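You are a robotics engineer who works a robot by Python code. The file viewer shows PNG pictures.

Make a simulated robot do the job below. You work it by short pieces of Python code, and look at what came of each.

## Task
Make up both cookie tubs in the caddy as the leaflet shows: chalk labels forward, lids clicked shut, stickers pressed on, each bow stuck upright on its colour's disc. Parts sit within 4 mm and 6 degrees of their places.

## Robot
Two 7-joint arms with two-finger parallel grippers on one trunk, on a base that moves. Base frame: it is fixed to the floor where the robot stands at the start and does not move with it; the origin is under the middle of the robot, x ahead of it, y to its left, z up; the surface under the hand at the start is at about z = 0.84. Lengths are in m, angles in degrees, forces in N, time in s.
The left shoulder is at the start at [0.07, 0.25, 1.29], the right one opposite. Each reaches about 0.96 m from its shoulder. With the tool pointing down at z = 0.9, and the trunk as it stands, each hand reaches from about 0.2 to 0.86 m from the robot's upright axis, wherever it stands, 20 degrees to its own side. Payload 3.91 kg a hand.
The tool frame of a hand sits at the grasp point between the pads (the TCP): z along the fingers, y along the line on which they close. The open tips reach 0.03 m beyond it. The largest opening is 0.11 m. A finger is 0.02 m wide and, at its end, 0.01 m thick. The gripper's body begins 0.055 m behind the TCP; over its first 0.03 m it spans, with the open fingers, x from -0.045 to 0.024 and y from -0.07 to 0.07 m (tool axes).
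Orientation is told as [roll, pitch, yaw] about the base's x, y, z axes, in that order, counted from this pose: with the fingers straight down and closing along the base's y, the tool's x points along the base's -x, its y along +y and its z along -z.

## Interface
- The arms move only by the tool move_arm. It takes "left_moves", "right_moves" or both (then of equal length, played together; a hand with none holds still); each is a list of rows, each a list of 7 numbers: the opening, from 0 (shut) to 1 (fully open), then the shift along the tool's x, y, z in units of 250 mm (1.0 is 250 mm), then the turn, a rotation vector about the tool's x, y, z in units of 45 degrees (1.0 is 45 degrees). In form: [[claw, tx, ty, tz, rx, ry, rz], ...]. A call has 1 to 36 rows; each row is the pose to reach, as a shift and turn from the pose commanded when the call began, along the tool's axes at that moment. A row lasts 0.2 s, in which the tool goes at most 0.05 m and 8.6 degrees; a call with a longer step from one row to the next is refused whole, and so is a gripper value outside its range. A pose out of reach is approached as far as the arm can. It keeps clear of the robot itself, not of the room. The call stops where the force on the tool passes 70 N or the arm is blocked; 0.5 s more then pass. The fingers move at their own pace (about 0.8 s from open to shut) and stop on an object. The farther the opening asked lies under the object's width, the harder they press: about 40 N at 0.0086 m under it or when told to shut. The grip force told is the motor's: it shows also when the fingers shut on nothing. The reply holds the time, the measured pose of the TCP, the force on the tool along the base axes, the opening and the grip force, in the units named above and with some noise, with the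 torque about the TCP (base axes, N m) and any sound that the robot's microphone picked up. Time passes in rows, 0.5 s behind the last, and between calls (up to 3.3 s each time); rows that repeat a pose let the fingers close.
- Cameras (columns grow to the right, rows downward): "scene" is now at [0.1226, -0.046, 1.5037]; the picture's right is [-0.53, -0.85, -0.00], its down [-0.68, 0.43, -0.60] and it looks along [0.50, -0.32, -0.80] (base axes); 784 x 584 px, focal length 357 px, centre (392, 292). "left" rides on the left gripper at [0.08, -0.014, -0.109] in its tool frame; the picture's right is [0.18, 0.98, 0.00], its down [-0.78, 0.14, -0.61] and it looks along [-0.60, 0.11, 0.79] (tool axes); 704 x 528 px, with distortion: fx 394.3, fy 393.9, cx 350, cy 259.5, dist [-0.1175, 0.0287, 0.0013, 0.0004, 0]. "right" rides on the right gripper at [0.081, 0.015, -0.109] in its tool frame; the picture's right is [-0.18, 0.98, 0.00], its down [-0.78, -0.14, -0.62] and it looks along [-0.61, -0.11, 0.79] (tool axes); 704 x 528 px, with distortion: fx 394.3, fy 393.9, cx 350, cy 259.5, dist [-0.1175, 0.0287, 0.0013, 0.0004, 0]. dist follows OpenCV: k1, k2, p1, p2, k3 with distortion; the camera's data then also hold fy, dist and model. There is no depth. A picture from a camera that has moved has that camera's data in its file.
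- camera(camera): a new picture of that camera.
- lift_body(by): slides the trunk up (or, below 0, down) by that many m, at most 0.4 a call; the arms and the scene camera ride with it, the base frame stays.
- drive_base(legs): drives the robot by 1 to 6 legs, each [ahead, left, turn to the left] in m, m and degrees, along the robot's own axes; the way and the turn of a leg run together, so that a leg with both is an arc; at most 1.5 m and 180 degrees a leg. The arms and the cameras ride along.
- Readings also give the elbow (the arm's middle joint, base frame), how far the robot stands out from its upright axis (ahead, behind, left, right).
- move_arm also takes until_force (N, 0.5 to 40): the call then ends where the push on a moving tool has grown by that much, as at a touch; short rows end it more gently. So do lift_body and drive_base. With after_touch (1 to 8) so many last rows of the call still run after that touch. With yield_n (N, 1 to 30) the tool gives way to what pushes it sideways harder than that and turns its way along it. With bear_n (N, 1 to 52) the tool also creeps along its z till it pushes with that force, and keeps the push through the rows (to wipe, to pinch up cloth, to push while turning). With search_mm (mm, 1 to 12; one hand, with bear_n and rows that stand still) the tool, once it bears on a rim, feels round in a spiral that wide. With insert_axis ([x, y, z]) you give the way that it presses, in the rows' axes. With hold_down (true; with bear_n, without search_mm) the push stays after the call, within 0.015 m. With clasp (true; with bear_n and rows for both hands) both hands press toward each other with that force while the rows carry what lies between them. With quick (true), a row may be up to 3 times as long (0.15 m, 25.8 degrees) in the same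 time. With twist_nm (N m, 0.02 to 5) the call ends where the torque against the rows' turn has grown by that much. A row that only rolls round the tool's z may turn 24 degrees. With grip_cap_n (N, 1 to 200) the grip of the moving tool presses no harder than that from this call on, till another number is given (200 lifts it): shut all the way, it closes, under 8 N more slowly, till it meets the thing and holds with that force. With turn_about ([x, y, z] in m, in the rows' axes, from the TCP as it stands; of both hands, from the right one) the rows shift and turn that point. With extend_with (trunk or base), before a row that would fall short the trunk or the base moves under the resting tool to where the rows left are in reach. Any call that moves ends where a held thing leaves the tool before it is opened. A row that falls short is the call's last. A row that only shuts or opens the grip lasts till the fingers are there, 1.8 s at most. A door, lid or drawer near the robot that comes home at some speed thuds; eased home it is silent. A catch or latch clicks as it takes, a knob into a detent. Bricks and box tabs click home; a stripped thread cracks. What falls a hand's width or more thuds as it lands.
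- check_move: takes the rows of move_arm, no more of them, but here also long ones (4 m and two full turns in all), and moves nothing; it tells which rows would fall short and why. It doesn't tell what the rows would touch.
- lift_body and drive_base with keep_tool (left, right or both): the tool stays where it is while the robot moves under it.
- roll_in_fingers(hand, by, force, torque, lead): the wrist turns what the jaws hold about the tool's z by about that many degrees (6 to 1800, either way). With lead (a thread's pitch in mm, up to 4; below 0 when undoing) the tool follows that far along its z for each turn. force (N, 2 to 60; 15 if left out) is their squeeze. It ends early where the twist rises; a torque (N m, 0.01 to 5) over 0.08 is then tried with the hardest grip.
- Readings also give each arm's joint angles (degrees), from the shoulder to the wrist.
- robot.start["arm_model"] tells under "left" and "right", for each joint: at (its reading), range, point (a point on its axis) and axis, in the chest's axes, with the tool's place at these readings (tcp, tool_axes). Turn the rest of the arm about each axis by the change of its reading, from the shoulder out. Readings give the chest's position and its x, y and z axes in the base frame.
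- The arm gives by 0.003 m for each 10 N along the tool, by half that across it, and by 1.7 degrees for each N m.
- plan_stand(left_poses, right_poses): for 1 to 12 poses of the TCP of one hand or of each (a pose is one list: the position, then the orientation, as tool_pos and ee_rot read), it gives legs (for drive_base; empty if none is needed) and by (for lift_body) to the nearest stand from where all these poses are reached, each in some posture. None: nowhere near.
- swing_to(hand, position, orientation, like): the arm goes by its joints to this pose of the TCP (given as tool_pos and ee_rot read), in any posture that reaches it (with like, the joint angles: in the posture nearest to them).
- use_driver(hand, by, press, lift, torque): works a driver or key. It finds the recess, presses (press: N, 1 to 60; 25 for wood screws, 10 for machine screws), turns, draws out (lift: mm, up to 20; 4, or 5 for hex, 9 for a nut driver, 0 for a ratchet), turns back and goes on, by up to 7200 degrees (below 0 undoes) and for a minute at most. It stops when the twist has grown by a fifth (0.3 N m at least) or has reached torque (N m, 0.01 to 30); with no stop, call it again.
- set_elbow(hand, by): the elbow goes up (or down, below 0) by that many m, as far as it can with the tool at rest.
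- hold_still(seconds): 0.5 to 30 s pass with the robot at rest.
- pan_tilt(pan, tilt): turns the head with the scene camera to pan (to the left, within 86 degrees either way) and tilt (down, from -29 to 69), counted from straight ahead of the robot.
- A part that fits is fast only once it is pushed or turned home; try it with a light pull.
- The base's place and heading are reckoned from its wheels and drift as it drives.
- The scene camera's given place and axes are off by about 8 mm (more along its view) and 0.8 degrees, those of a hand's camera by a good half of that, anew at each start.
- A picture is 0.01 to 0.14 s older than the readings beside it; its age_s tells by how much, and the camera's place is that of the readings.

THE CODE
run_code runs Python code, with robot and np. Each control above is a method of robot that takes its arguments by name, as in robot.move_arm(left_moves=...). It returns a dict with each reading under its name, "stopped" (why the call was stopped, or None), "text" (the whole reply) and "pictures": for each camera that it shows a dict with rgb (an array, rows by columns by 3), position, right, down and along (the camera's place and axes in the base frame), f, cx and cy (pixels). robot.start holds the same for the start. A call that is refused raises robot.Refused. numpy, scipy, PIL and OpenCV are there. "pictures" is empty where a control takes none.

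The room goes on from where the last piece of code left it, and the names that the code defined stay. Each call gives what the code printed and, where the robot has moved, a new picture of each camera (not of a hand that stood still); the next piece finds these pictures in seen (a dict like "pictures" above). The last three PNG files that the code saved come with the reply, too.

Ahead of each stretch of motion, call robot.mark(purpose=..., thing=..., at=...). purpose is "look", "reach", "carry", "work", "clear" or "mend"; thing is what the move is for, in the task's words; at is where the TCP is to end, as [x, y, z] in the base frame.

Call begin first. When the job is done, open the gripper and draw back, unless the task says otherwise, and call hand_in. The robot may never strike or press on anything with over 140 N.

Request:
begin()

```text
The code runs in /workdir/runs/start0.
clock: 0.0
left_tool_pos: [0.5482, -0.0981, 1.1923]
left_ee_rot: [0.0, 0.0, 0.0]
left_force: [0.4, 0.3, -1.0]
left_torque: [-0.01, 0.03, 0.01]
left_opening: 0.1099
left_grasp_force: 0.0
left_joint angles: [94.6, 4.6, -81.7, 85.2, -86.2, 98.9, -98.7]
left_elbow: [0.4665, 0.2603, 1.3231]
right_tool_pos: [0.3689, -0.5358, 1.1934]
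right_ee_rot: [0.1, 0.1, -0.1]
right_force: [-0.1, 0.1, -0.9]
right_torque: [0.02, 0.01, 0.02]
right_opening: 0.1101
right_grasp_force: 0.0
right_joint angles: [-28.2, 78.0, 52.4, 120.2, 92.5, -115.6, 22.8]
right_elbow: [0.0494, -0.6452, 1.2261]
trunk travel left (down, up): [-0.725, 0.215]
robot x, y, heading: [-0.0009, 0.004, -0.0]
stands out: [0.593, 0.29, 0.325, 0.72]
chest position: [0.0038, -0.0027, 1.2895]
chest axes: [[1.0, 0.0, -0.0031], [0.0, 1.0, 0.0022], [0.0031, -0.0022, 1.0]]
head pan, tilt: [-32.2, 53.2]
at 0 s; pictures: scene, right, left
```

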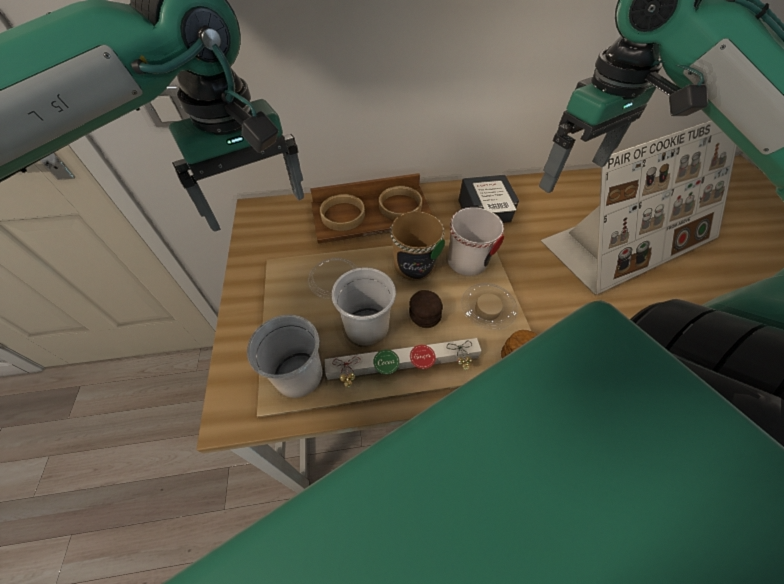

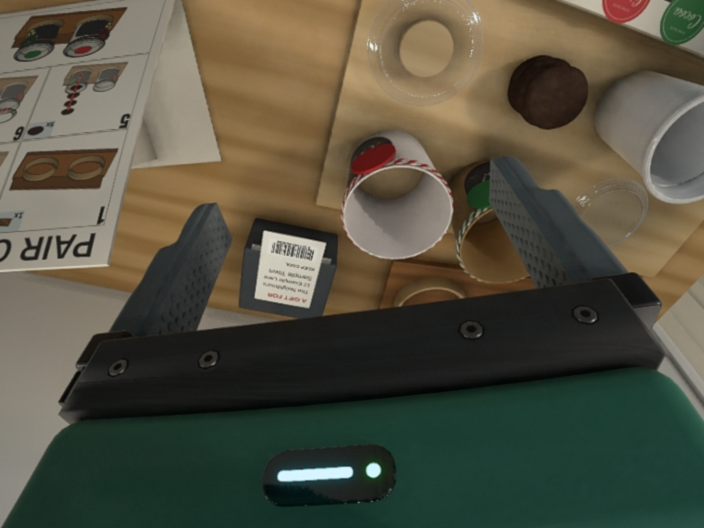

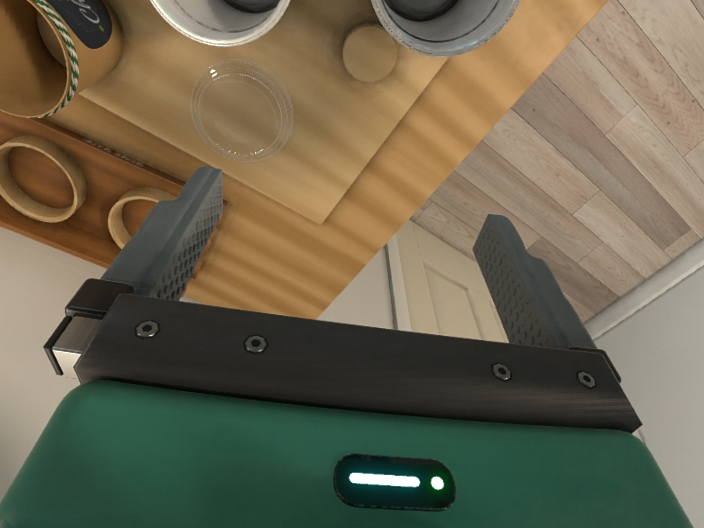

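```python
from PIL import Image
import cv2, os
print(os.getcwd())
S=robot.start
print(S.keys())
for k,v in S['pictures'].items():
    print(k,{a:(b if a!='rgb' else b.shape) for a,b in v.items()})
def crop(img,x0,y0,x1,y1,s,name,rot=False):
    im=Image.fromarray(img[y0:y1,x0:x1]).resize((int((x1-x0)*s),int((y1-y0)*s)),Image.LANCZOS)
    if rot: im=im.rotate(180)
    im.save(name)
sc=S['pictures']['scene']['rgb']
crop(sc,590,110,750,300,6,'leaf.png')
crop(sc,230,160,560,430,4,'table.png')
crop(S['pictures']['right']['rgb'],0,0,200,280,4,'leaf_r.png',True)
print(S['arm_model'])
```

```text
/workdir/runs/start0
dict_keys(['stopped', 'text', 'clock', 'left_tool_pos', 'left_ee_rot', 'left_force', 'left_torque', 'left_opening', 'left_grasp_force', 'left_joint angles', 'left_elbow', 'right_tool_pos', 'right_ee_rot', 'right_force', 'right_torque', 'right_opening', 'right_grasp_force', 'right_joint angles', 'right_elbow', 'trunk travel left (down, up)', 'robot x, y, heading', 'stands out', 'chest position', 'chest axes', 'head pan, tilt', 'pictures', 'arm_model'])
scene {'position': array([ 0.1226, -0.046 ,  1.5037]), 'right': array([-5.323e-01, -8.466e-01, -2.000e-04]), 'down': array([-0.6799,  0.4276, -0.5957]), 'along': array([ 0.5044, -0.317 , -0.8032]), 'f': 357.1, 'cx': 392.0, 'cy': 292.0, 'age_s': 0.044, 'rgb': (584, 784, 3)}
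right {'position': array([ 0.2875, -0.5223,  1.3016]), 'right': array([0.1783, 0.984 , 0.0015]), 'down': array([ 0.7744, -0.1414,  0.6167]), 'along': array([ 0.6069, -0.1088, -0.7872]), 'f': 394.3, 'cx': 350.0, 'cy': 259.5, 'fy': 393.9, 'dist': array([-0.1175,  0.0287,  0.0013,  0.0004,  0.    ]), 'model': 'radial', 'age_s': 0.038, 'rgb': (528, 704, 3)}
left {'position': array([ 0.4681, -0.1135,  1.3006]), 'right': array([-1.763e-01,  9.844e-01,  7.000e-04]), 'down': array([0.7766, 0.1386, 0.6146]), 'along': array([ 0.6047,  0.1089, -0.7889]), 'f': 394.3, 'cx': 350.0, 'cy': 259.5, 'fy': 393.9, 'dist': array([-0.1175,  0.0287,  0.0013,  0.0004,  0.    ]), 'model': 'radial', 'age_s': 0.017, 'rgb': (528, 704, 3)}
{'left': {'at': [94.63, 4.58, -81.68, 85.2, -86.2, 98.94, -98.75], 'range': [[-66.0, 170.0], [-23.0, 147.0], [-147.0, 147.0], [2.0, 144.0], [-164.0, 164.0], [-115.0, 115.0], [-172.0, 172.0]], 'point': [[0.066, 0.1772, 0.0002], [0.066, 0.2528, 0.0], [0.1851, 0.2624, 0.01], [0.4646, 0.2651, 0.0364], [0.502, 0.1528, 0.0567], [0.5396, -0.0927, 0.0968], [0.5399, -0.0929, 0.0418]], 'axis': [[0.0, -1.0, 0.0022], [-0.0839, 0.0022, 0.9965], [-0.9933, -0.08, -0.0834], [0.0945, -0.1464, -0.9847], [-0.1494, 0.9758, -0.1594], [0.9883, 0.1522, 0.0048], [-0.0054, 0.0034, 1.0]], 'slides': [False, False, False, False, False, False, False], 'tcp': [0.5406, -0.0933, -0.0932], 'tool_axes': [[-1.0, -0.0001, -0.0054], [-0.0001, 1.0, -0.0034], [0.0054, -0.0034, -1.0]]}, 'right': {'at': [-28.21, 77.98, 52.42, 120.25, 92.46, -115.6, 22.8], 'range': [[-66.0, 170.0], [-23.0, 147.0], [-147.0, 147.0], [2.0, 144.0], [-164.0, 164.0], [-115.0, 115.0], [-172.0, 172.0]], 'point': [[0.066, -0.1716, 0.0009], [0.066, -0.2472, 0.0011], [0.0542, -0.3646, -0.0207], [0.0449, -0.6419, -0.0636], [0.1504, -0.6188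, -0.0112], [0.359, -0.5305, 0.0983], [0.3593, -0.5307, 0.0433]], 'axis': [[0.0, -1.0, 0.0022], [-0.8827, 0.001, 0.4699], [-0.0978, -0.9785, -0.1817], [-0.4192, -0.125, 0.8992], [0.829, 0.3511, 0.4353], [0.3878, -0.9217, 0.0048], [0.0052, -0.0031, -1.0]], 'slides': [False, False, False, False, False, False, False], 'tcp': [0.36, -0.5311, -0.0917], 'tool_axes': [[-1.0, -0.0004, -0.0052], [-0.0003, 1.0, -0.0031], [0.0052, -0.0031, -1.0]]}}
at 0 s; pictures: leaf.png, table.png, leaf_r.png
```

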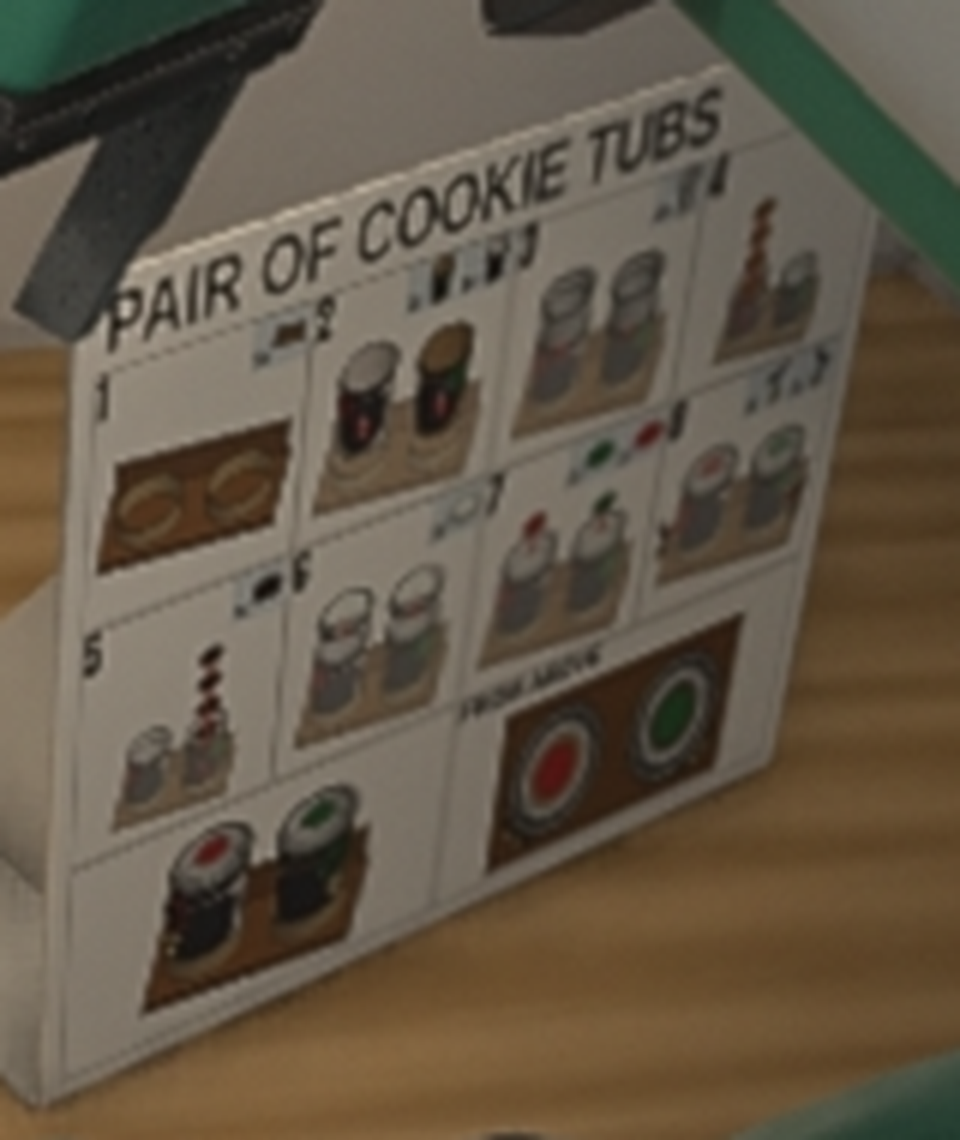

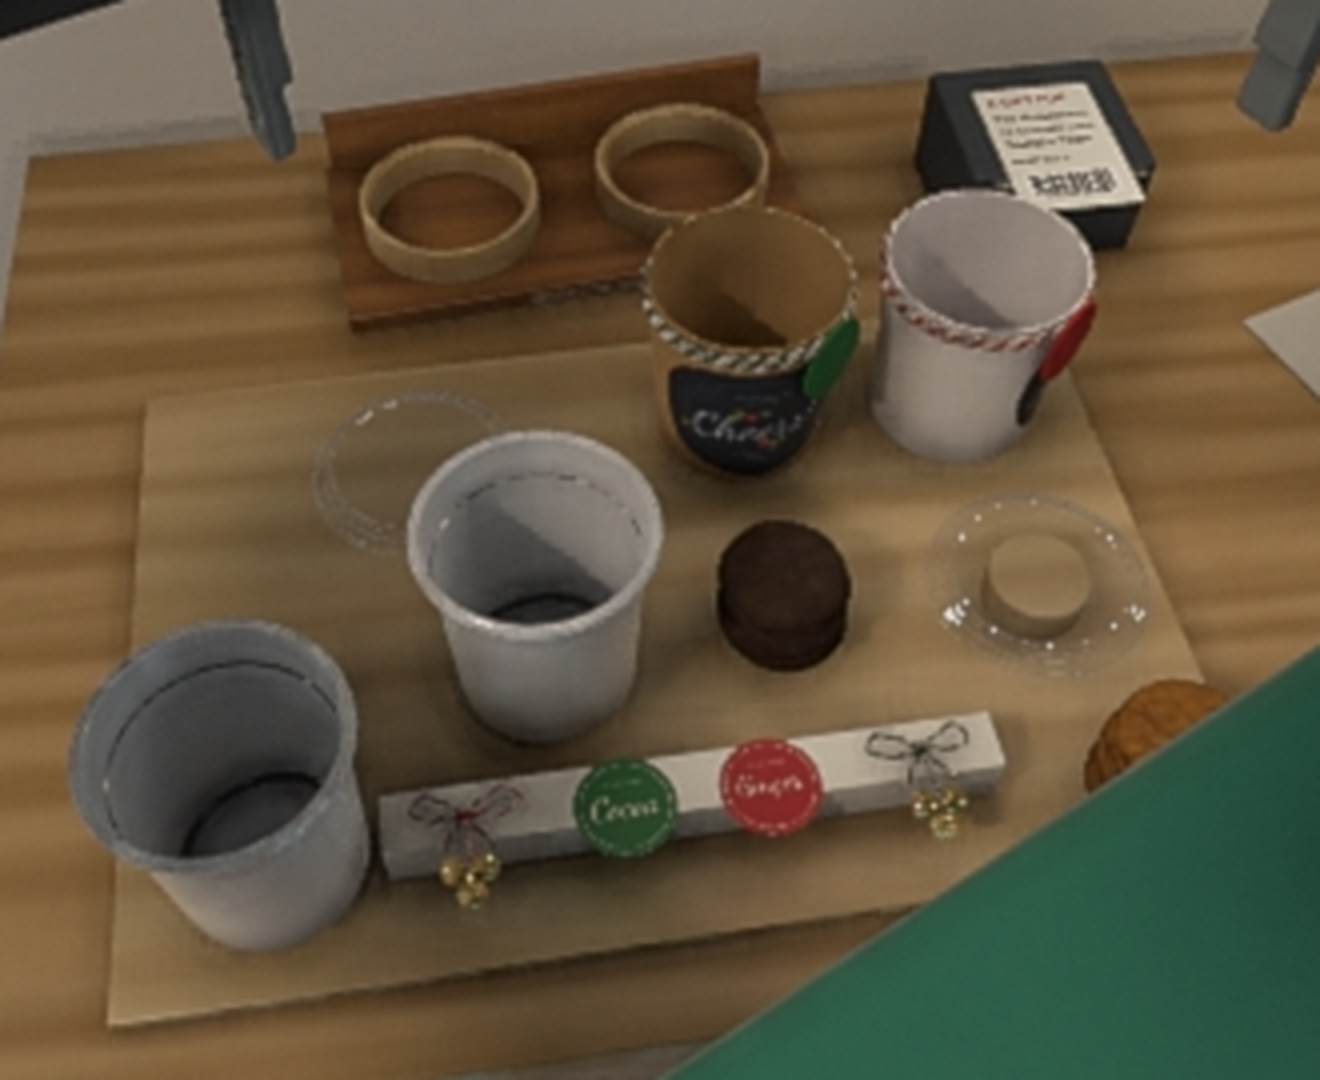

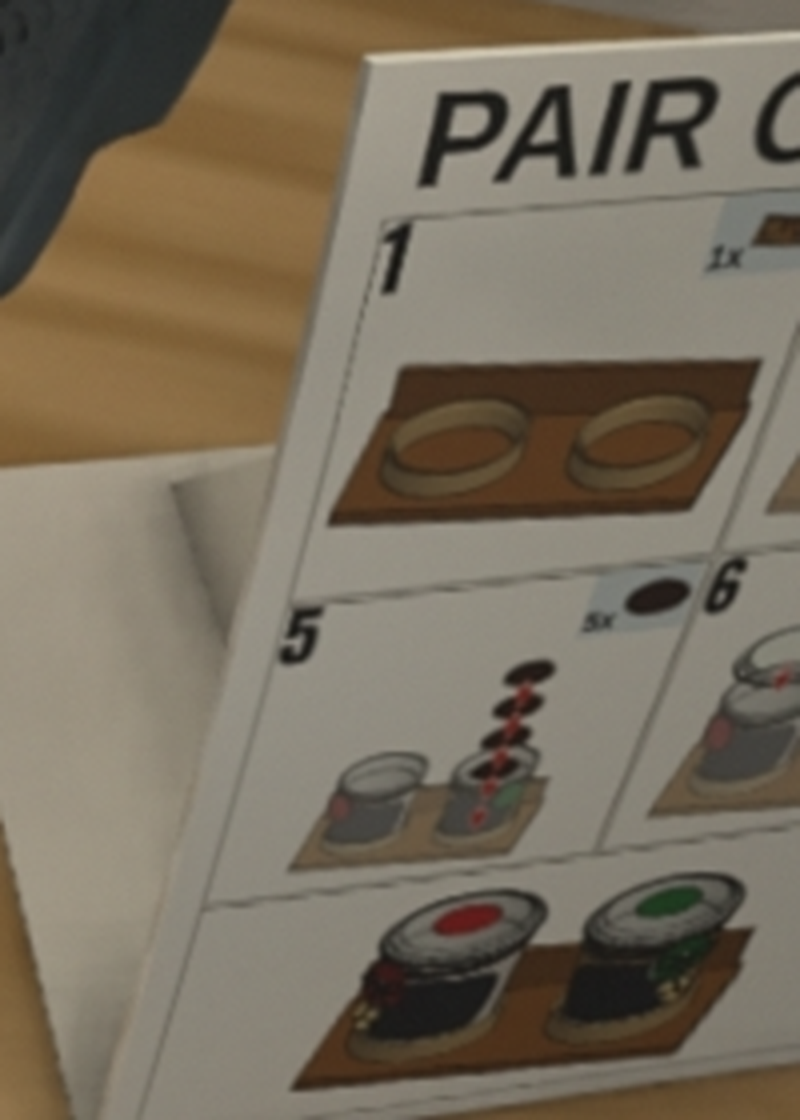

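```python
from scipy.spatial.transform import Rotation as Rot
np.set_printoptions(precision=4,suppress=True,linewidth=150)
def Kd(p):
    K=np.array([[p['f'],0,p['cx']],[0,p.get('fy',p['f']),p['cy']],[0,0,1.]])
    return K,np.array(p.get('dist',np.zeros(5)),float)
def Rc(p):
    M=np.stack([p['right'],p['down'],p['along']],1).astype(float)
    U,_,Vt=np.linalg.svd(M); return U@Vt
def ray(p,u,v):
    K,d=Kd(p)
    n=cv2.undistortPointsIter(np.array([[[u,v]]],float),K,d,None,None,(cv2.TERM_CRITERIA_COUNT|cv2.TERM_CRITERIA_EPS,50,1e-9))[0,0]
    r=Rc(p)@np.array([n[0],n[1],1.]); return r/np.linalg.norm(r)
def onz(p,u,v,z):
    r=ray(p,u,v); o=np.array(p['position']); return o+r*(z-o[2])/r[2]
def proj(p,P):
    K,d=Kd(p); P=np.atleast_2d(P).astype(float)
    c=(P-p['position'])@Rc(p)
    x=c[:,0]/c[:,2]; y=c[:,1]/c[:,2]; r2=x*x+y*y
    k=1+d[0]*r2+d[1]*r2*r2+d[4]*r2**3
    xd=x*k+2*d[2]*x*y+d[3]*(r2+2*x*x); yd=y*k+d[2]*(r2+2*y*y)+2*d[3]*x*y
    return np.stack([K[0,0]*xd+K[0,2],K[1,1]*yd+K[1,2]],1)
def tri(obs):
    A=np.zeros((3,3));b=np.zeros(3)
    for p,u,v in obs:
        r=ray(p,u,v);M=np.eye(3)-np.outer(r,r);A+=M;b+=M@p['position']
    X=np.linalg.solve(A,b)
    return X,[ (proj(p,X)[0]-[u,v]).round(1) for p,u,v in obs]
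P0=S['pictures']
s=P0['scene']
for n,(u,v,z) in dict(tFL=(197,449,.84),tBL=(237,199,.84),tB2=(545,173,.84),tF2=(390,422,.84),matFL=(257,416,.84),matBL=(266,260,.84),cadFL=(318,242,.84),cadBL=(311,188,.87),cadBR=(420,174,.87),
   ringL=(342,208.5,.868),ringR=(400.5,199.5,.868),slB=(418,229,.94),slW=(477,225,.94),tub1=(364,292,.955),tub2=(284,345,.955),choc=(426,304,.88),ginger=(521,342,.88),lidR=(490,304,.86),lidL=(334,277,.85),stG=(386,362,.87),stR=(423,357,.87),bowR=(346,363,.87),bowG=(459,346,.87),leafFL=(597,294,.84),leafFR=(719,237,.84),box=(489,192,.88)).items():
    print(n,onz(s,u,v,z))
```

```text
tFL [0.4318 0.1617 0.84  ]
tBL [ 1.0572 -0.1084  0.84  ]
tB2 [ 0.6745 -0.9483  0.84  ]
tF2 [ 0.2917 -0.1479  0.84  ]
matFL [0.4311 0.0536 0.84  ]
matBL [ 0.7893 -0.0961  0.84  ]
cadFL [ 0.7772 -0.2317  0.84  ]
cadBL [ 0.951  -0.2971  0.87  ]
cadBR [ 0.8409 -0.5943  0.87  ]
ringL [ 0.8292 -0.3318  0.868 ]
ringR [ 0.7769 -0.4848  0.868 ]
slB [ 0.5954 -0.4126  0.94  ]
slW [ 0.5345 -0.5341  0.94  ]
tub1 [ 0.4957 -0.2172  0.955 ]
tub2 [ 0.47   -0.0444  0.955 ]
choc [ 0.449  -0.3363  0.88  ]
ginger [ 0.2752 -0.442   0.88  ]
lidR [ 0.3849 -0.4643  0.86  ]
lidL [ 0.6429 -0.2119  0.85  ]
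stG [ 0.3844 -0.1968  0.87  ]
stR [ 0.3551 -0.2633  0.87  ]
bowR [ 0.4236 -0.1305  0.87  ]
bowG [ 0.3366 -0.3377  0.87  ]
leafFL [ 0.2831 -0.7047  0.84  ]
leafFR [ 0.2361 -1.1261  0.84  ]
box [ 0.6618 -0.6994  0.88  ]
at 0 s; pictures: none, as the robot has not moved
```

```python
import time
def grab(cam,n=6):
    ps=[robot.camera(camera=cam)['pictures'][cam] for _ in range(n)]
    p=dict(ps[-1]); p['rgb']=np.mean([q['rgb'].astype(float) for q in ps],0).round().astype(np.uint8)
    for k in ('position','right','down','along'): p[k]=np.mean([q[k] for q in ps],0)
    return p
t=time.time()
A0={c:grab(c) for c in ('scene','left','right')}
print(time.time()-t)
def crop(img,x0,y0,x1,y1,s,name,rot=False,gam=1.0):
    a=img[y0:y1,x0:x1]
    if gam!=1: a=(255*(a/255.)**gam).astype(np.uint8)
    im=Image.fromarray(a).resize((int(a.shape[1]*s),int(a.shape[0]*s)),Image.BICUBIC)
    if rot: im=im.rotate(180)
    im.save(name)
crop(A0['left']['rgb'],0,0,540,260,2.6,'a.png',gam=.8)
crop(A0['right']['rgb'],300,0,704,320,3.4,'b.png',gam=.8)
crop(A0['scene']['rgb'],310,270,550,410,6,'c.png',gam=.8)
```

```text
14.232147216796875
at 0 s; pictures: a.png, b.png, c.png
```

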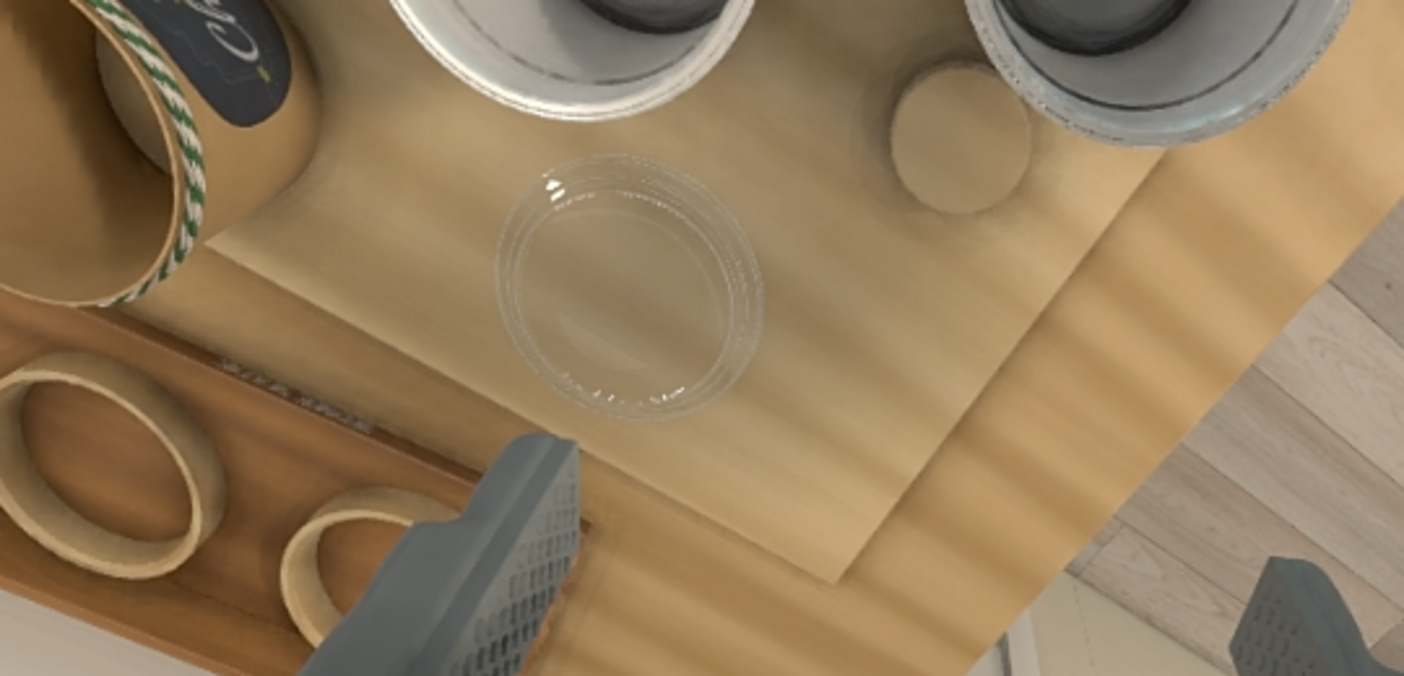

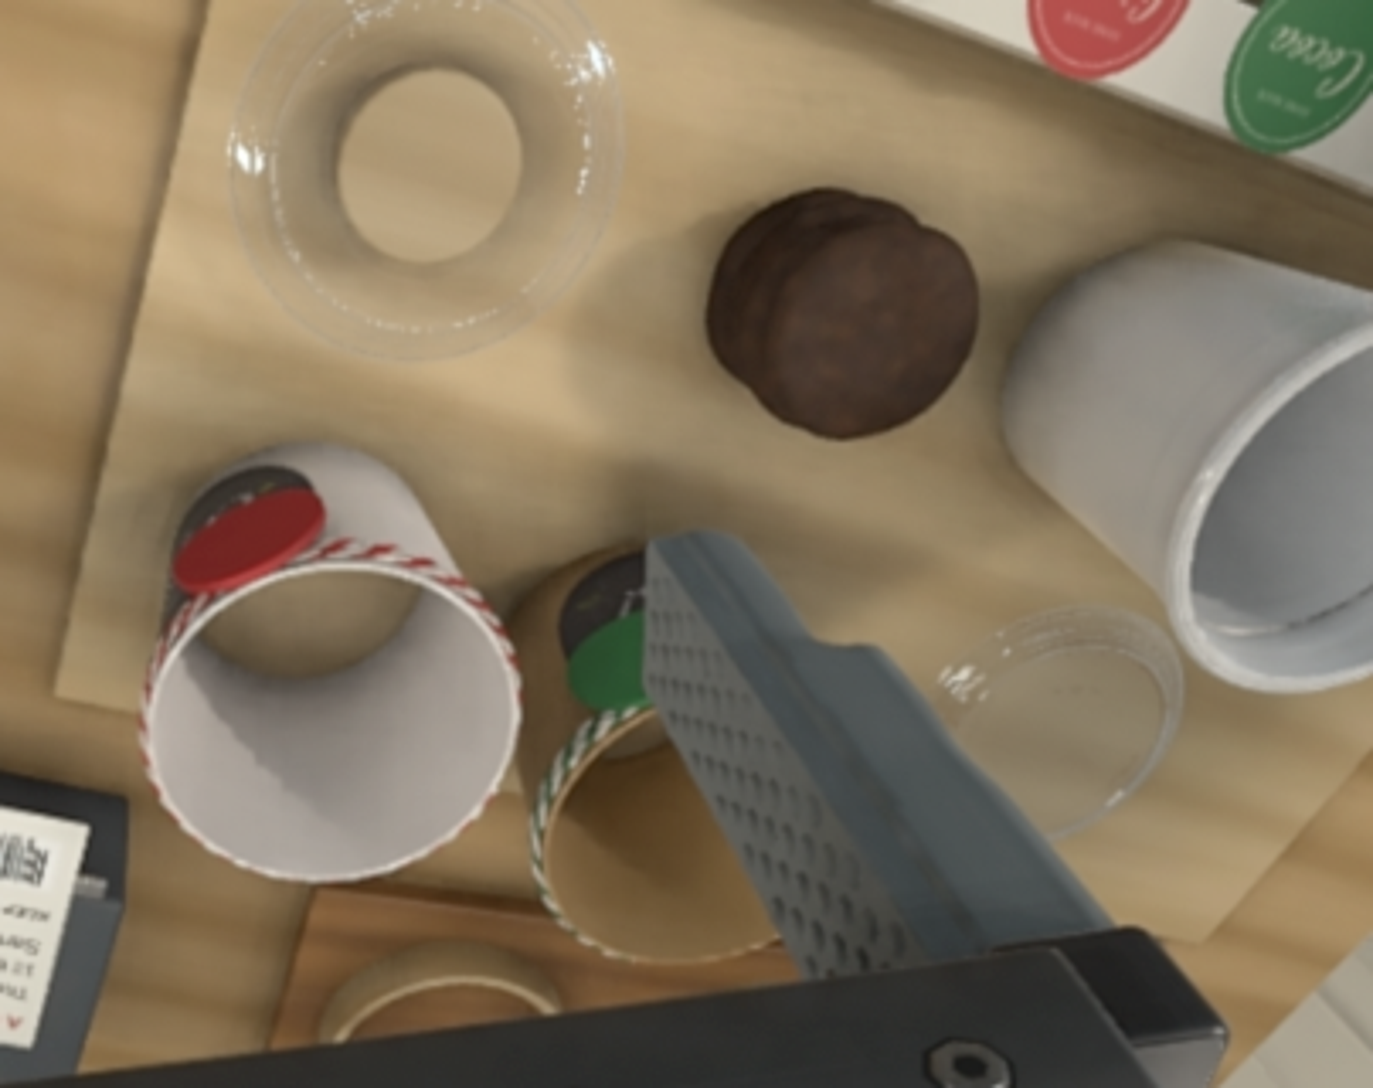

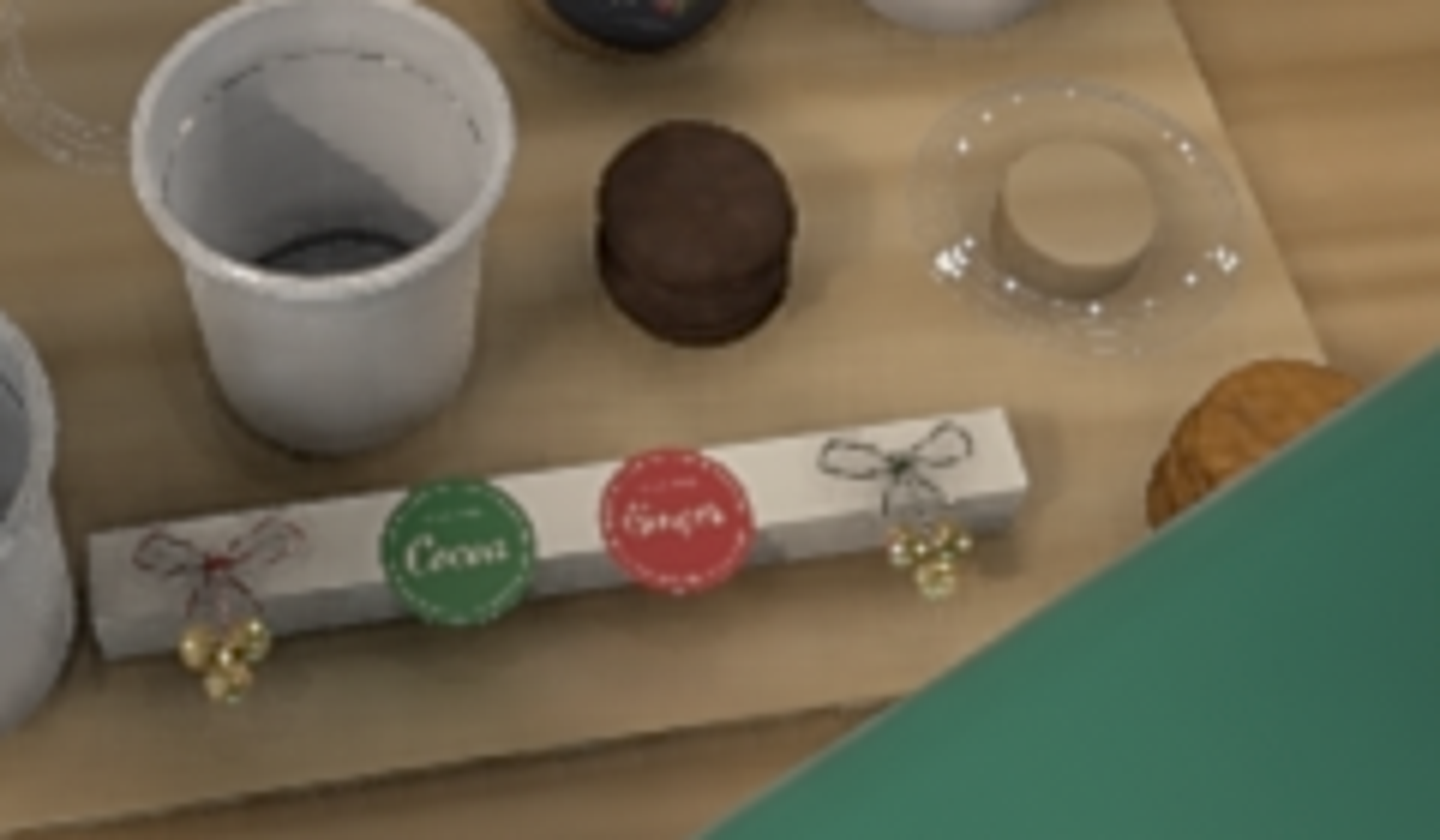

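```python
s,l,r=A0['scene'],A0['left'],A0['right']
print('matBL',tri([(s,266.5,260.3),(l,836/2.6,581/2.6)]))
print('matBL3',tri([(s,266.5,260.3),(l,836/2.6,581/2.6),(r,300+1200/3.4,938/3.4)]))
print('cadFL',tri([(s,318,240),(l,590/2.6,523/2.6)]))
print('puckR',tri([(s,310+1080/6,270+203/6),(r,300+430/3.4,165/3.4)]))
print('choc',tri([(s,310+695/6,270+200/6),(r,300+870/3.4,328/3.4)]))
print('slW',tri([(s,230+988/4,160+262/4),(r,300+333/3.4,722/3.4)]))
print('redDisc',tri([(s,230+1068/4,160+340/4),(r,300+250/3.4,540/3.4)]))
print('ringR',tri([(s,230+682/4,160+163/4),(l,90/2.6,475/2.6)]))
print('lidL',tri([(s,230+418/4,160+473/4),(l,630/2.6,287/2.6),(r,300+1055/3.4,725/3.4)]))
print('puckL',onz(l,961/2.6,140/2.6,.86))
for h in ('left','right'):
    print(robot.plan_stand(**{h+'_poses':[[0.829,-0.332,0.97,0,0,-20],[0.777,-0.485,0.97,0,0,-20],[0.47,-0.044,0.95,0,0,-20],[0.275,-0.442,0.87,0,0,-20]]})['text'])
```

```text
matBL (array([ 0.7353, -0.0971,  0.8901]), [array([ 2.1, -0.1]), array([3.2, 1.8])])
matBL3 (array([ 0.7696, -0.0986,  0.8437]), [array([2.9, 3.4]), array([0.4, 3.9]), array([1.7, 2.8])])
cadFL (array([ 0.7011, -0.2103,  0.9229]), [array([-0.3,  0.2]), array([-0.8, -0.1])])
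puckR (array([ 0.3735, -0.4567,  0.8733]), [array([2.3, 1.9]), array([2.3, 6. ])])
choc (array([ 0.4353, -0.3297,  0.8954]), [array([2. , 2.5]), array([1.5, 6.2])])
slW (array([ 0.507 , -0.5103,  0.9631]), [array([1.9, 3. ]), array([1.8, 7.3])])
redDisc (array([ 0.4532, -0.5261,  0.943 ]), [array([2. , 2.4]), array([2.2, 6.6])])
ringR (array([ 0.7211, -0.4452,  0.9134]), [array([-0.8,  1.8]), array([-4.1,  2.1])])
lidL (array([ 0.6241, -0.2101,  0.8542]), [array([2.2, 3.3]), array([-0.5,  2.7]), array([2.1, 4.1])])
puckL [ 0.5372 -0.0803  0.86  ]
legs: [[0.075, -0.375, 0.0], [0.0, 0.0, -30.0]]
by: 0.0
legs: [[0.075, 0.0, 0.0], [0.0, 0.0, 30.0]]
by: 0.0
at 0 s; pictures: scene
```

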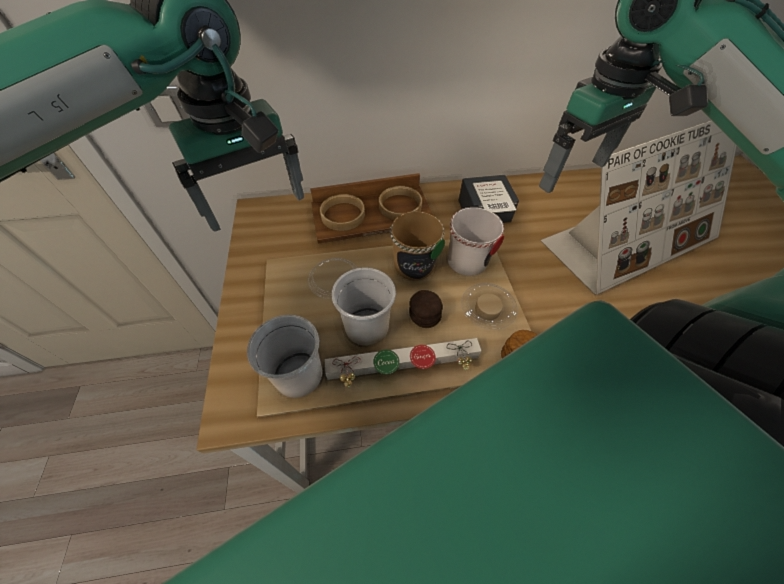

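```python
H=np.radians(-24.4)
def T2B(u,v): return [u*np.cos(H)-v*np.sin(H), u*np.sin(H)+v*np.cos(H)]
def B2T(x,y): return [x*np.cos(H)+y*np.sin(H), -x*np.sin(H)+y*np.cos(H)]
for u in (0.85,0.9,0.95,1.0,1.05,1.1,1.15):
    try:
        o=robot.plan_stand(left_poses=[T2B(u,0.15)+[0.97,0,0,-24.4]],right_poses=[T2B(u,-0.25)+[0.97,0,0,-24.4]])
        legs=o.get('legs')
        print(u,o['text'].replace('\n',' '), B2T(*legs[0][:2]) if legs else None)
    except Exception as e: print(u,e)
crop(A0['scene']['rgb'],180,380,460,584,4,'a.png',gam=.7)
print(A0['scene']['position'])
```

```text
0.85 legs: [[0.15, -0.225, 0.0], [0.0, 0.0, -15.0]] by: 0.0 [np.float64(0.22955104583144847), np.float64(-0.14293815920770858)]
0.9 legs: [[0.15, -0.225, 0.0], [0.0, 0.0, -15.0]] by: -0.1 [np.float64(0.22955104583144847), np.float64(-0.14293815920770858)]
0.95 legs: [[0.15, -0.225, 0.0], [0.0, 0.0, -15.0]] by: -0.1 [np.float64(0.22955104583144847), np.float64(-0.14293815920770858)]
1.0 legs: None by: None None
1.05 legs: None by: None None
1.1 legs: None by: None None
1.15 legs: None by: None None
[ 0.1226 -0.046   1.5037]
at 0 s; pictures: scene, a.png
```

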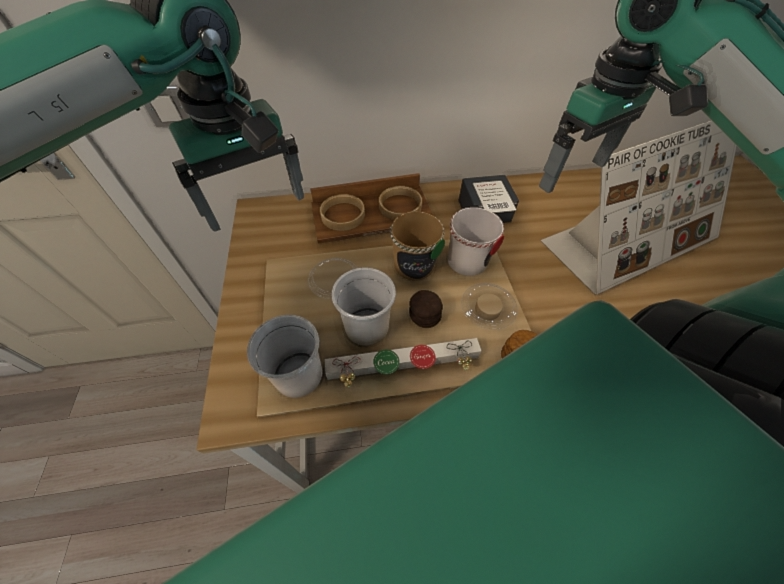

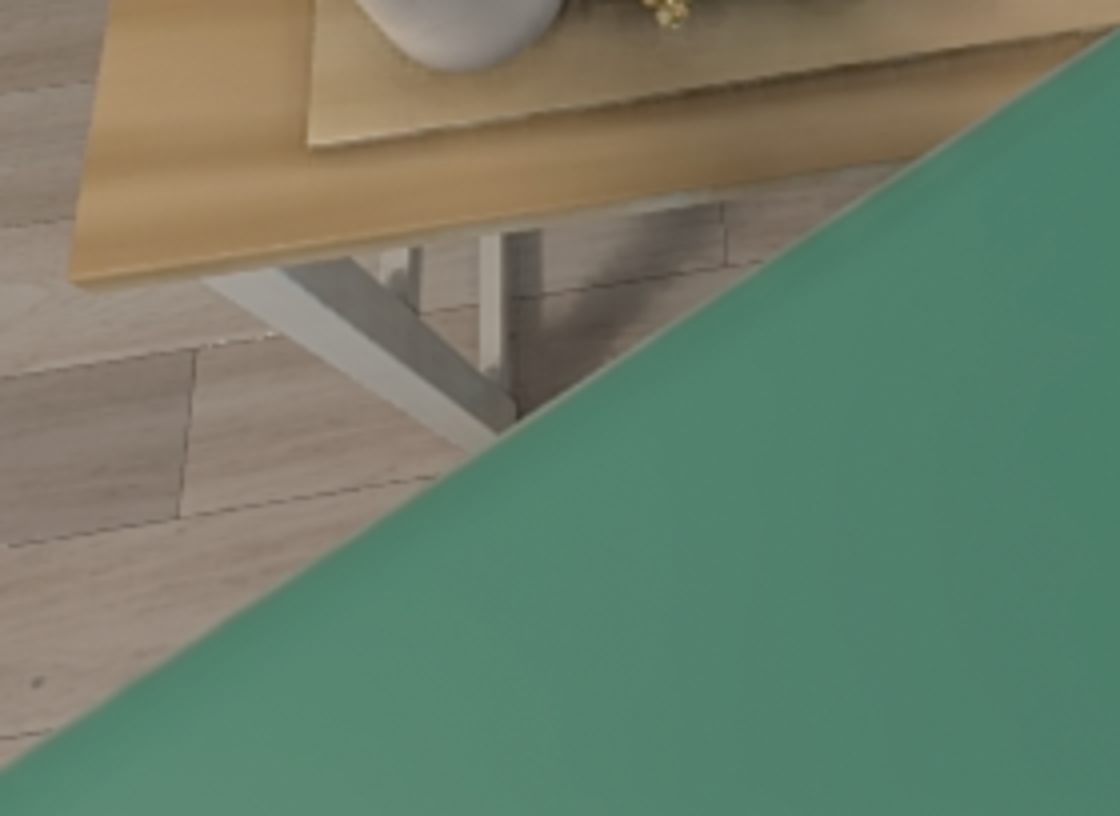

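```python
from scipy.spatial.transform import Slerp
from scipy.interpolate import PchipInterpolator
R0=np.diag([-1.,1,-1])
def RPY(r,p,y): return Rot.from_euler('xyz',[r,p,y],degrees=True).as_matrix()@R0
def toRPY(R): return Rot.from_matrix(R@R0).as_euler('xyz',degrees=True)
def Rax(a,d): 
    a=np.array(a,float); return Rot.from_rotvec(a/np.linalg.norm(a)*np.radians(d)).as_matrix()
def Rz(d): return Rax([0,0,1],d)
ST={}
def upd(o):
    for k,v in o.items():
        if k not in('pictures',): ST[k]=v
    return o
upd(S)
def pose(h): return np.array(ST[h+'_tool_pos'],float), RPY(*ST[h+'_ee_rot'])
OPEN={'left':1.0,'right':1.0}
def plan(h,wps,step=0.04,ang=7.0,n=None,blend=0.04,start=None,ease=True):
    """wps: list of (pos,R or None,opening[m] or None); rounded corners, eased ends"""
    p0,Rs=start if start is not None else pose(h)
    P=[p0];Rr=[Rs];G=[OPEN[h]]
    for w in wps:
        P.append(np.array(w[0],float) if w[0] is not None else P[-1]); Rr.append(w[1] if len(w)>1 and w[1] is not None else Rr[-1])
        G.append(min(1,w[2]/0.11) if len(w)>2 and w[2] is not None else G[-1])
    P=np.array(P)
    d=[max(np.linalg.norm(P[i+1]-P[i])/step,np.degrees(Rot.from_matrix(Rr[i].T@Rr[i+1]).magnitude())/ang,1e-3) for i in range(len(P)-1)]
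    t=np.r_[0,np.cumsum(d)]; L=t[-1]
    sl=Slerp(t,Rot.from_matrix(np.array(Rr)))
    N=n or int(np.ceil(L+(1.5 if ease else 0)))
    N=max(N,1)
    if ease and N>=3:
        w=np.ones(N); w[0]=.55; w[-1]=.35; w[-2]=.75 if N>3 else 1
    else: w=np.ones(N)
    ts=np.cumsum(w)/w.sum()*L
    def pos(x):
        q=np.array([np.interp(x,t,P[:,k]) for k in range(3)])
        for i in range(1,len(P)-1):
            b=min(blend/step,d[i-1]/2,d[i]/2)
            if b>1e-6 and abs(x-t[i])<b:
                a0=np.array([np.interp(t[i]-b,t,P[:,k]) for k in range(3)]);a1=np.array([np.interp(t[i]+b,t,P[:,k]) for k in range(3)])
                s_=(x-t[i]+b)/(2*b); q=(1-s_)**2*a0+2*s_*(1-s_)*P[i]+s_*s_*a1
        return q
    rows=[]
    for x in ts:
        x=min(x,L)
        dp=Rs.T@(pos(x)-p0); rv=Rot.from_matrix(Rs.T@sl(x).as_matrix()).as_rotvec(degrees=True)
        rows.append([float(np.clip(np.interp(x,t,G),0,1)),*map(float,dp/0.25),*map(float,rv/45)])
    return rows
def brief(o,hs=('left','right')):
    print('t',o.get('clock'),'stopped:',o['stopped'])
    for h in hs:
        if h+'_tool_pos' in o: print(h,o[h+'_tool_pos'],o[h+'_ee_rot'],'F',o[h+'_force'],'T',o[h+'_torque'],'open',o[h+'_opening'],'grip',o[h+'_grasp_force'],'q',o[h+'_joint angles'],'elb',o[h+'_elbow'])
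    known=('clock','left_','right_','trunk','robot x','stands','chest','head pan')
    for ln in o['text'].split('\n'):
        if not ln.startswith(known): print('  >',ln)
def run(h,rows,show=True,**kw):
    o=robot.move_arm(**{h+'_moves':rows},**kw); upd(o); OPEN[h]=rows[-1][0]
    if show: brief(o,(h,))
    return o
def go(h,wps,step=0.04,ang=7.0,blend=0.04,hold=0,n=None,ease=True,**kw):
    rows=plan(h,wps,step,ang,blend=blend,n=n,ease=ease); rows+= [rows[-1]]*hold
    return run(h,rows,**kw)
def chk(h,wps,**kw):
    rows=plan(h,wps,**kw)
    if len(rows)>36: rows=plan(h,wps,**{**kw,'n':36})
    o=robot.check_move(**{h+'_moves':rows}); print(len(rows),'rows:',o['text']); return o
# nominal camera mounts from the start pictures
MNT={}
for h in('left','right'):
    p,R=pose(h); c=P0[h]; MNT[h]=(R.T@(c['position']-p),R.T@Rc(c)); print(h,MNT[h])
print('leaf top-left',tri([(s,602.3,159),(r,109,266)]))
def camAt(h,p,R):
    c=dict(A0[h]); c['position']=p+R@MNT[h][0]; M=R@MNT[h][1]; c['right'],c['down'],c['along']=M.T; return c
leaf=np.array([[0.283,-0.705,.84],[0.236,-1.126,.84],[0.30,-1.13,1.15],[0.345,-0.705,1.15]])
for C,rp in [((0.16,-0.74,1.24),(0,-38,-28)),((0.12,-0.76,1.24),(0,-42,-22)),((0.14,-0.78,1.26),(0,-36,-22))]:
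    R=RPY(*rp); print(proj(camAt('right',np.array(C),R),leaf).round().tolist(),camAt('right',np.array(C),R)['position'])
    chk('right',[(C,R)])
```

```text
left (array([ 0.0801, -0.0154, -0.1083]), array([[ 0.1763, -0.7766, -0.6048],
       [ 0.9843,  0.1386,  0.1089],
       [-0.0007, -0.6145,  0.7889]]))
right (array([ 0.0816,  0.0135, -0.108 ]), array([[-0.1766, -0.7736, -0.6085],
       [ 0.9843, -0.1389, -0.1091],
       [-0.0001, -0.6183,  0.786 ]]))
leaf top-left (array([ 0.4204, -0.7098,  1.106 ]), [array([1.6, 2. ]), array([2.7, 6.8])])
[[414.0, -161.0], [127.0, 52.0], [160.0, 276.0], [520.0, 165.0]] [ 0.0508 -0.6666  1.2749]
9 rows: every row is in reach
[[438.0, -159.0], [119.0, 24.0], [158.0, 258.0], [527.0, 167.0]] [ 0.0018 -0.6976  1.2657]
10 rows: every row is in reach
[[447.0, -145.0], [134.0, 33.0], [159.0, 262.0], [545.0, 155.0]] [ 0.025  -0.7189  1.2994]
11 rows: every row is in reach
at 0 s; pictures: scene
```

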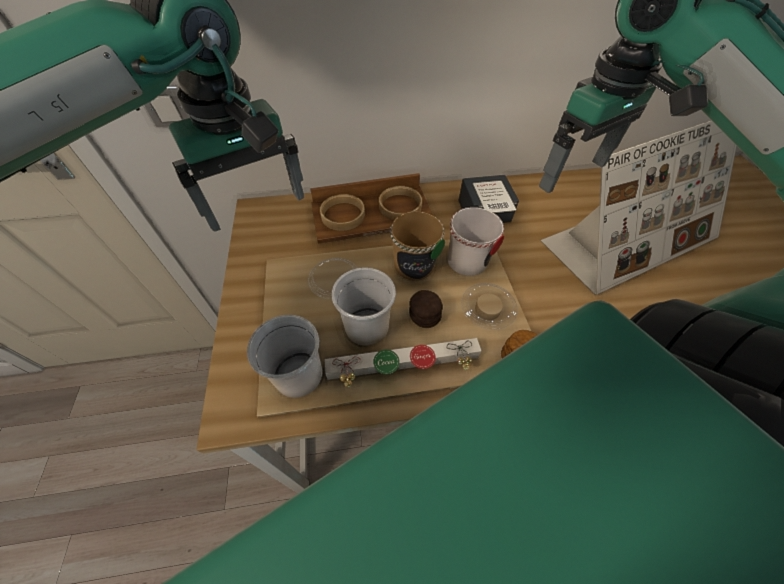

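```python
from scipy.optimize import least_squares, minimize
leaf=np.array([[0.283,-0.705,.85],[0.236,-1.126,.85],[0.362,-1.135,1.085],[0.409,-0.714,1.085]])
pr,Rr_=pose('right')
def cost(x):
    R=RPY(*x[3:]); c=camAt('right',x[:3],R); uv=proj(c,leaf)
    pen=np.sum(np.maximum(0,12-uv[:,1])**2)+np.sum(np.maximum(0,uv[:,1]-275)**2)+np.sum(np.maximum(0,15-uv[:,0])**2)+np.sum(np.maximum(0,uv[:,0]-690)**2)
    area=cv2.contourArea(uv.astype(np.float32))
    return pen*0.01-np.sqrt(area)*0.1+25*np.linalg.norm(x[:3]-pr)+0.02*np.linalg.norm(x[3:])+ 2000*max(0,1.17-x[2])**2*10
res=minimize(cost,[0.2,-0.75,1.22,0,-20,-20],method='Nelder-Mead',options=dict(maxiter=5000,xatol=1e-3,fatol=1e-3,initial_simplex=np.array([0.2,-0.75,1.22,0,-20,-20])+np.vstack([np.zeros(6),np.diag([.05,.05,.05,10,10,10])])))
x=res.x; print(x,proj(camAt('right',x[:3],RPY(*x[3:])),leaf).round())
_=chk('right',[(x[:3],RPY(*x[3:]))])
```

```text
[ 0.295  -0.8859  1.1685 -0.4687 -4.2758  4.2094] [[536.  10.]
 [ 96.  11.]
 [ 14. 275.]
 [612. 276.]]
11 rows: every row is in reach
at 0 s; pictures: scene
```

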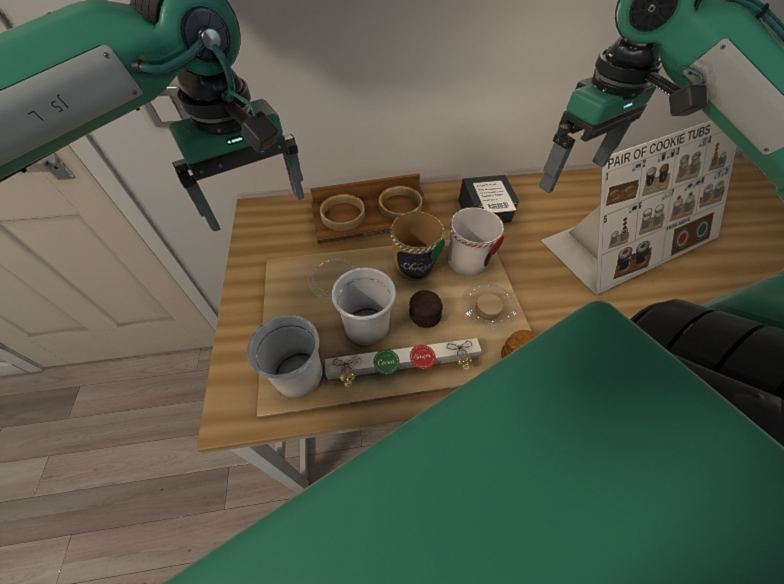

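```python
tp=[0.255,-0.87,1.18]; R=RPY(0,-9,3)
print(proj(camAt('right',np.array(tp),R),leaf).round())
robot.mark(purpose='look',thing='leaflet',at=tp)
o=go('right',[(tp,R,0.03)])
LF=grab('right',4)
crop(LF['rgb'],0,0,360,300,4,'a.png',True,gam=.8)
crop(LF['rgb'],300,0,660,300,4,'b.png',True,gam=.8)
```

```text
[[509.  18.]
 [ 89.  34.]
 [ 41. 295.]
 [567. 280.]]
t 3.3 stopped: None
right [0.2529, -0.8703, 1.1812] [-0.1, -9.2, 3.2] F [0.1, 0.1, 0.0] T [-0.05, 0.0, 0.06] open 0.0302 grip 0.1 q [-47.4, 70.1, 83.7, 73.7, 71.7, -110.8, -42.2] elb [-0.0131, -0.6362, 1.2079]
  > right joints allow a turn about the tool's z of: [210.0, -130.0]
at 3 s; pictures: scene, right, a.png, b.png
```

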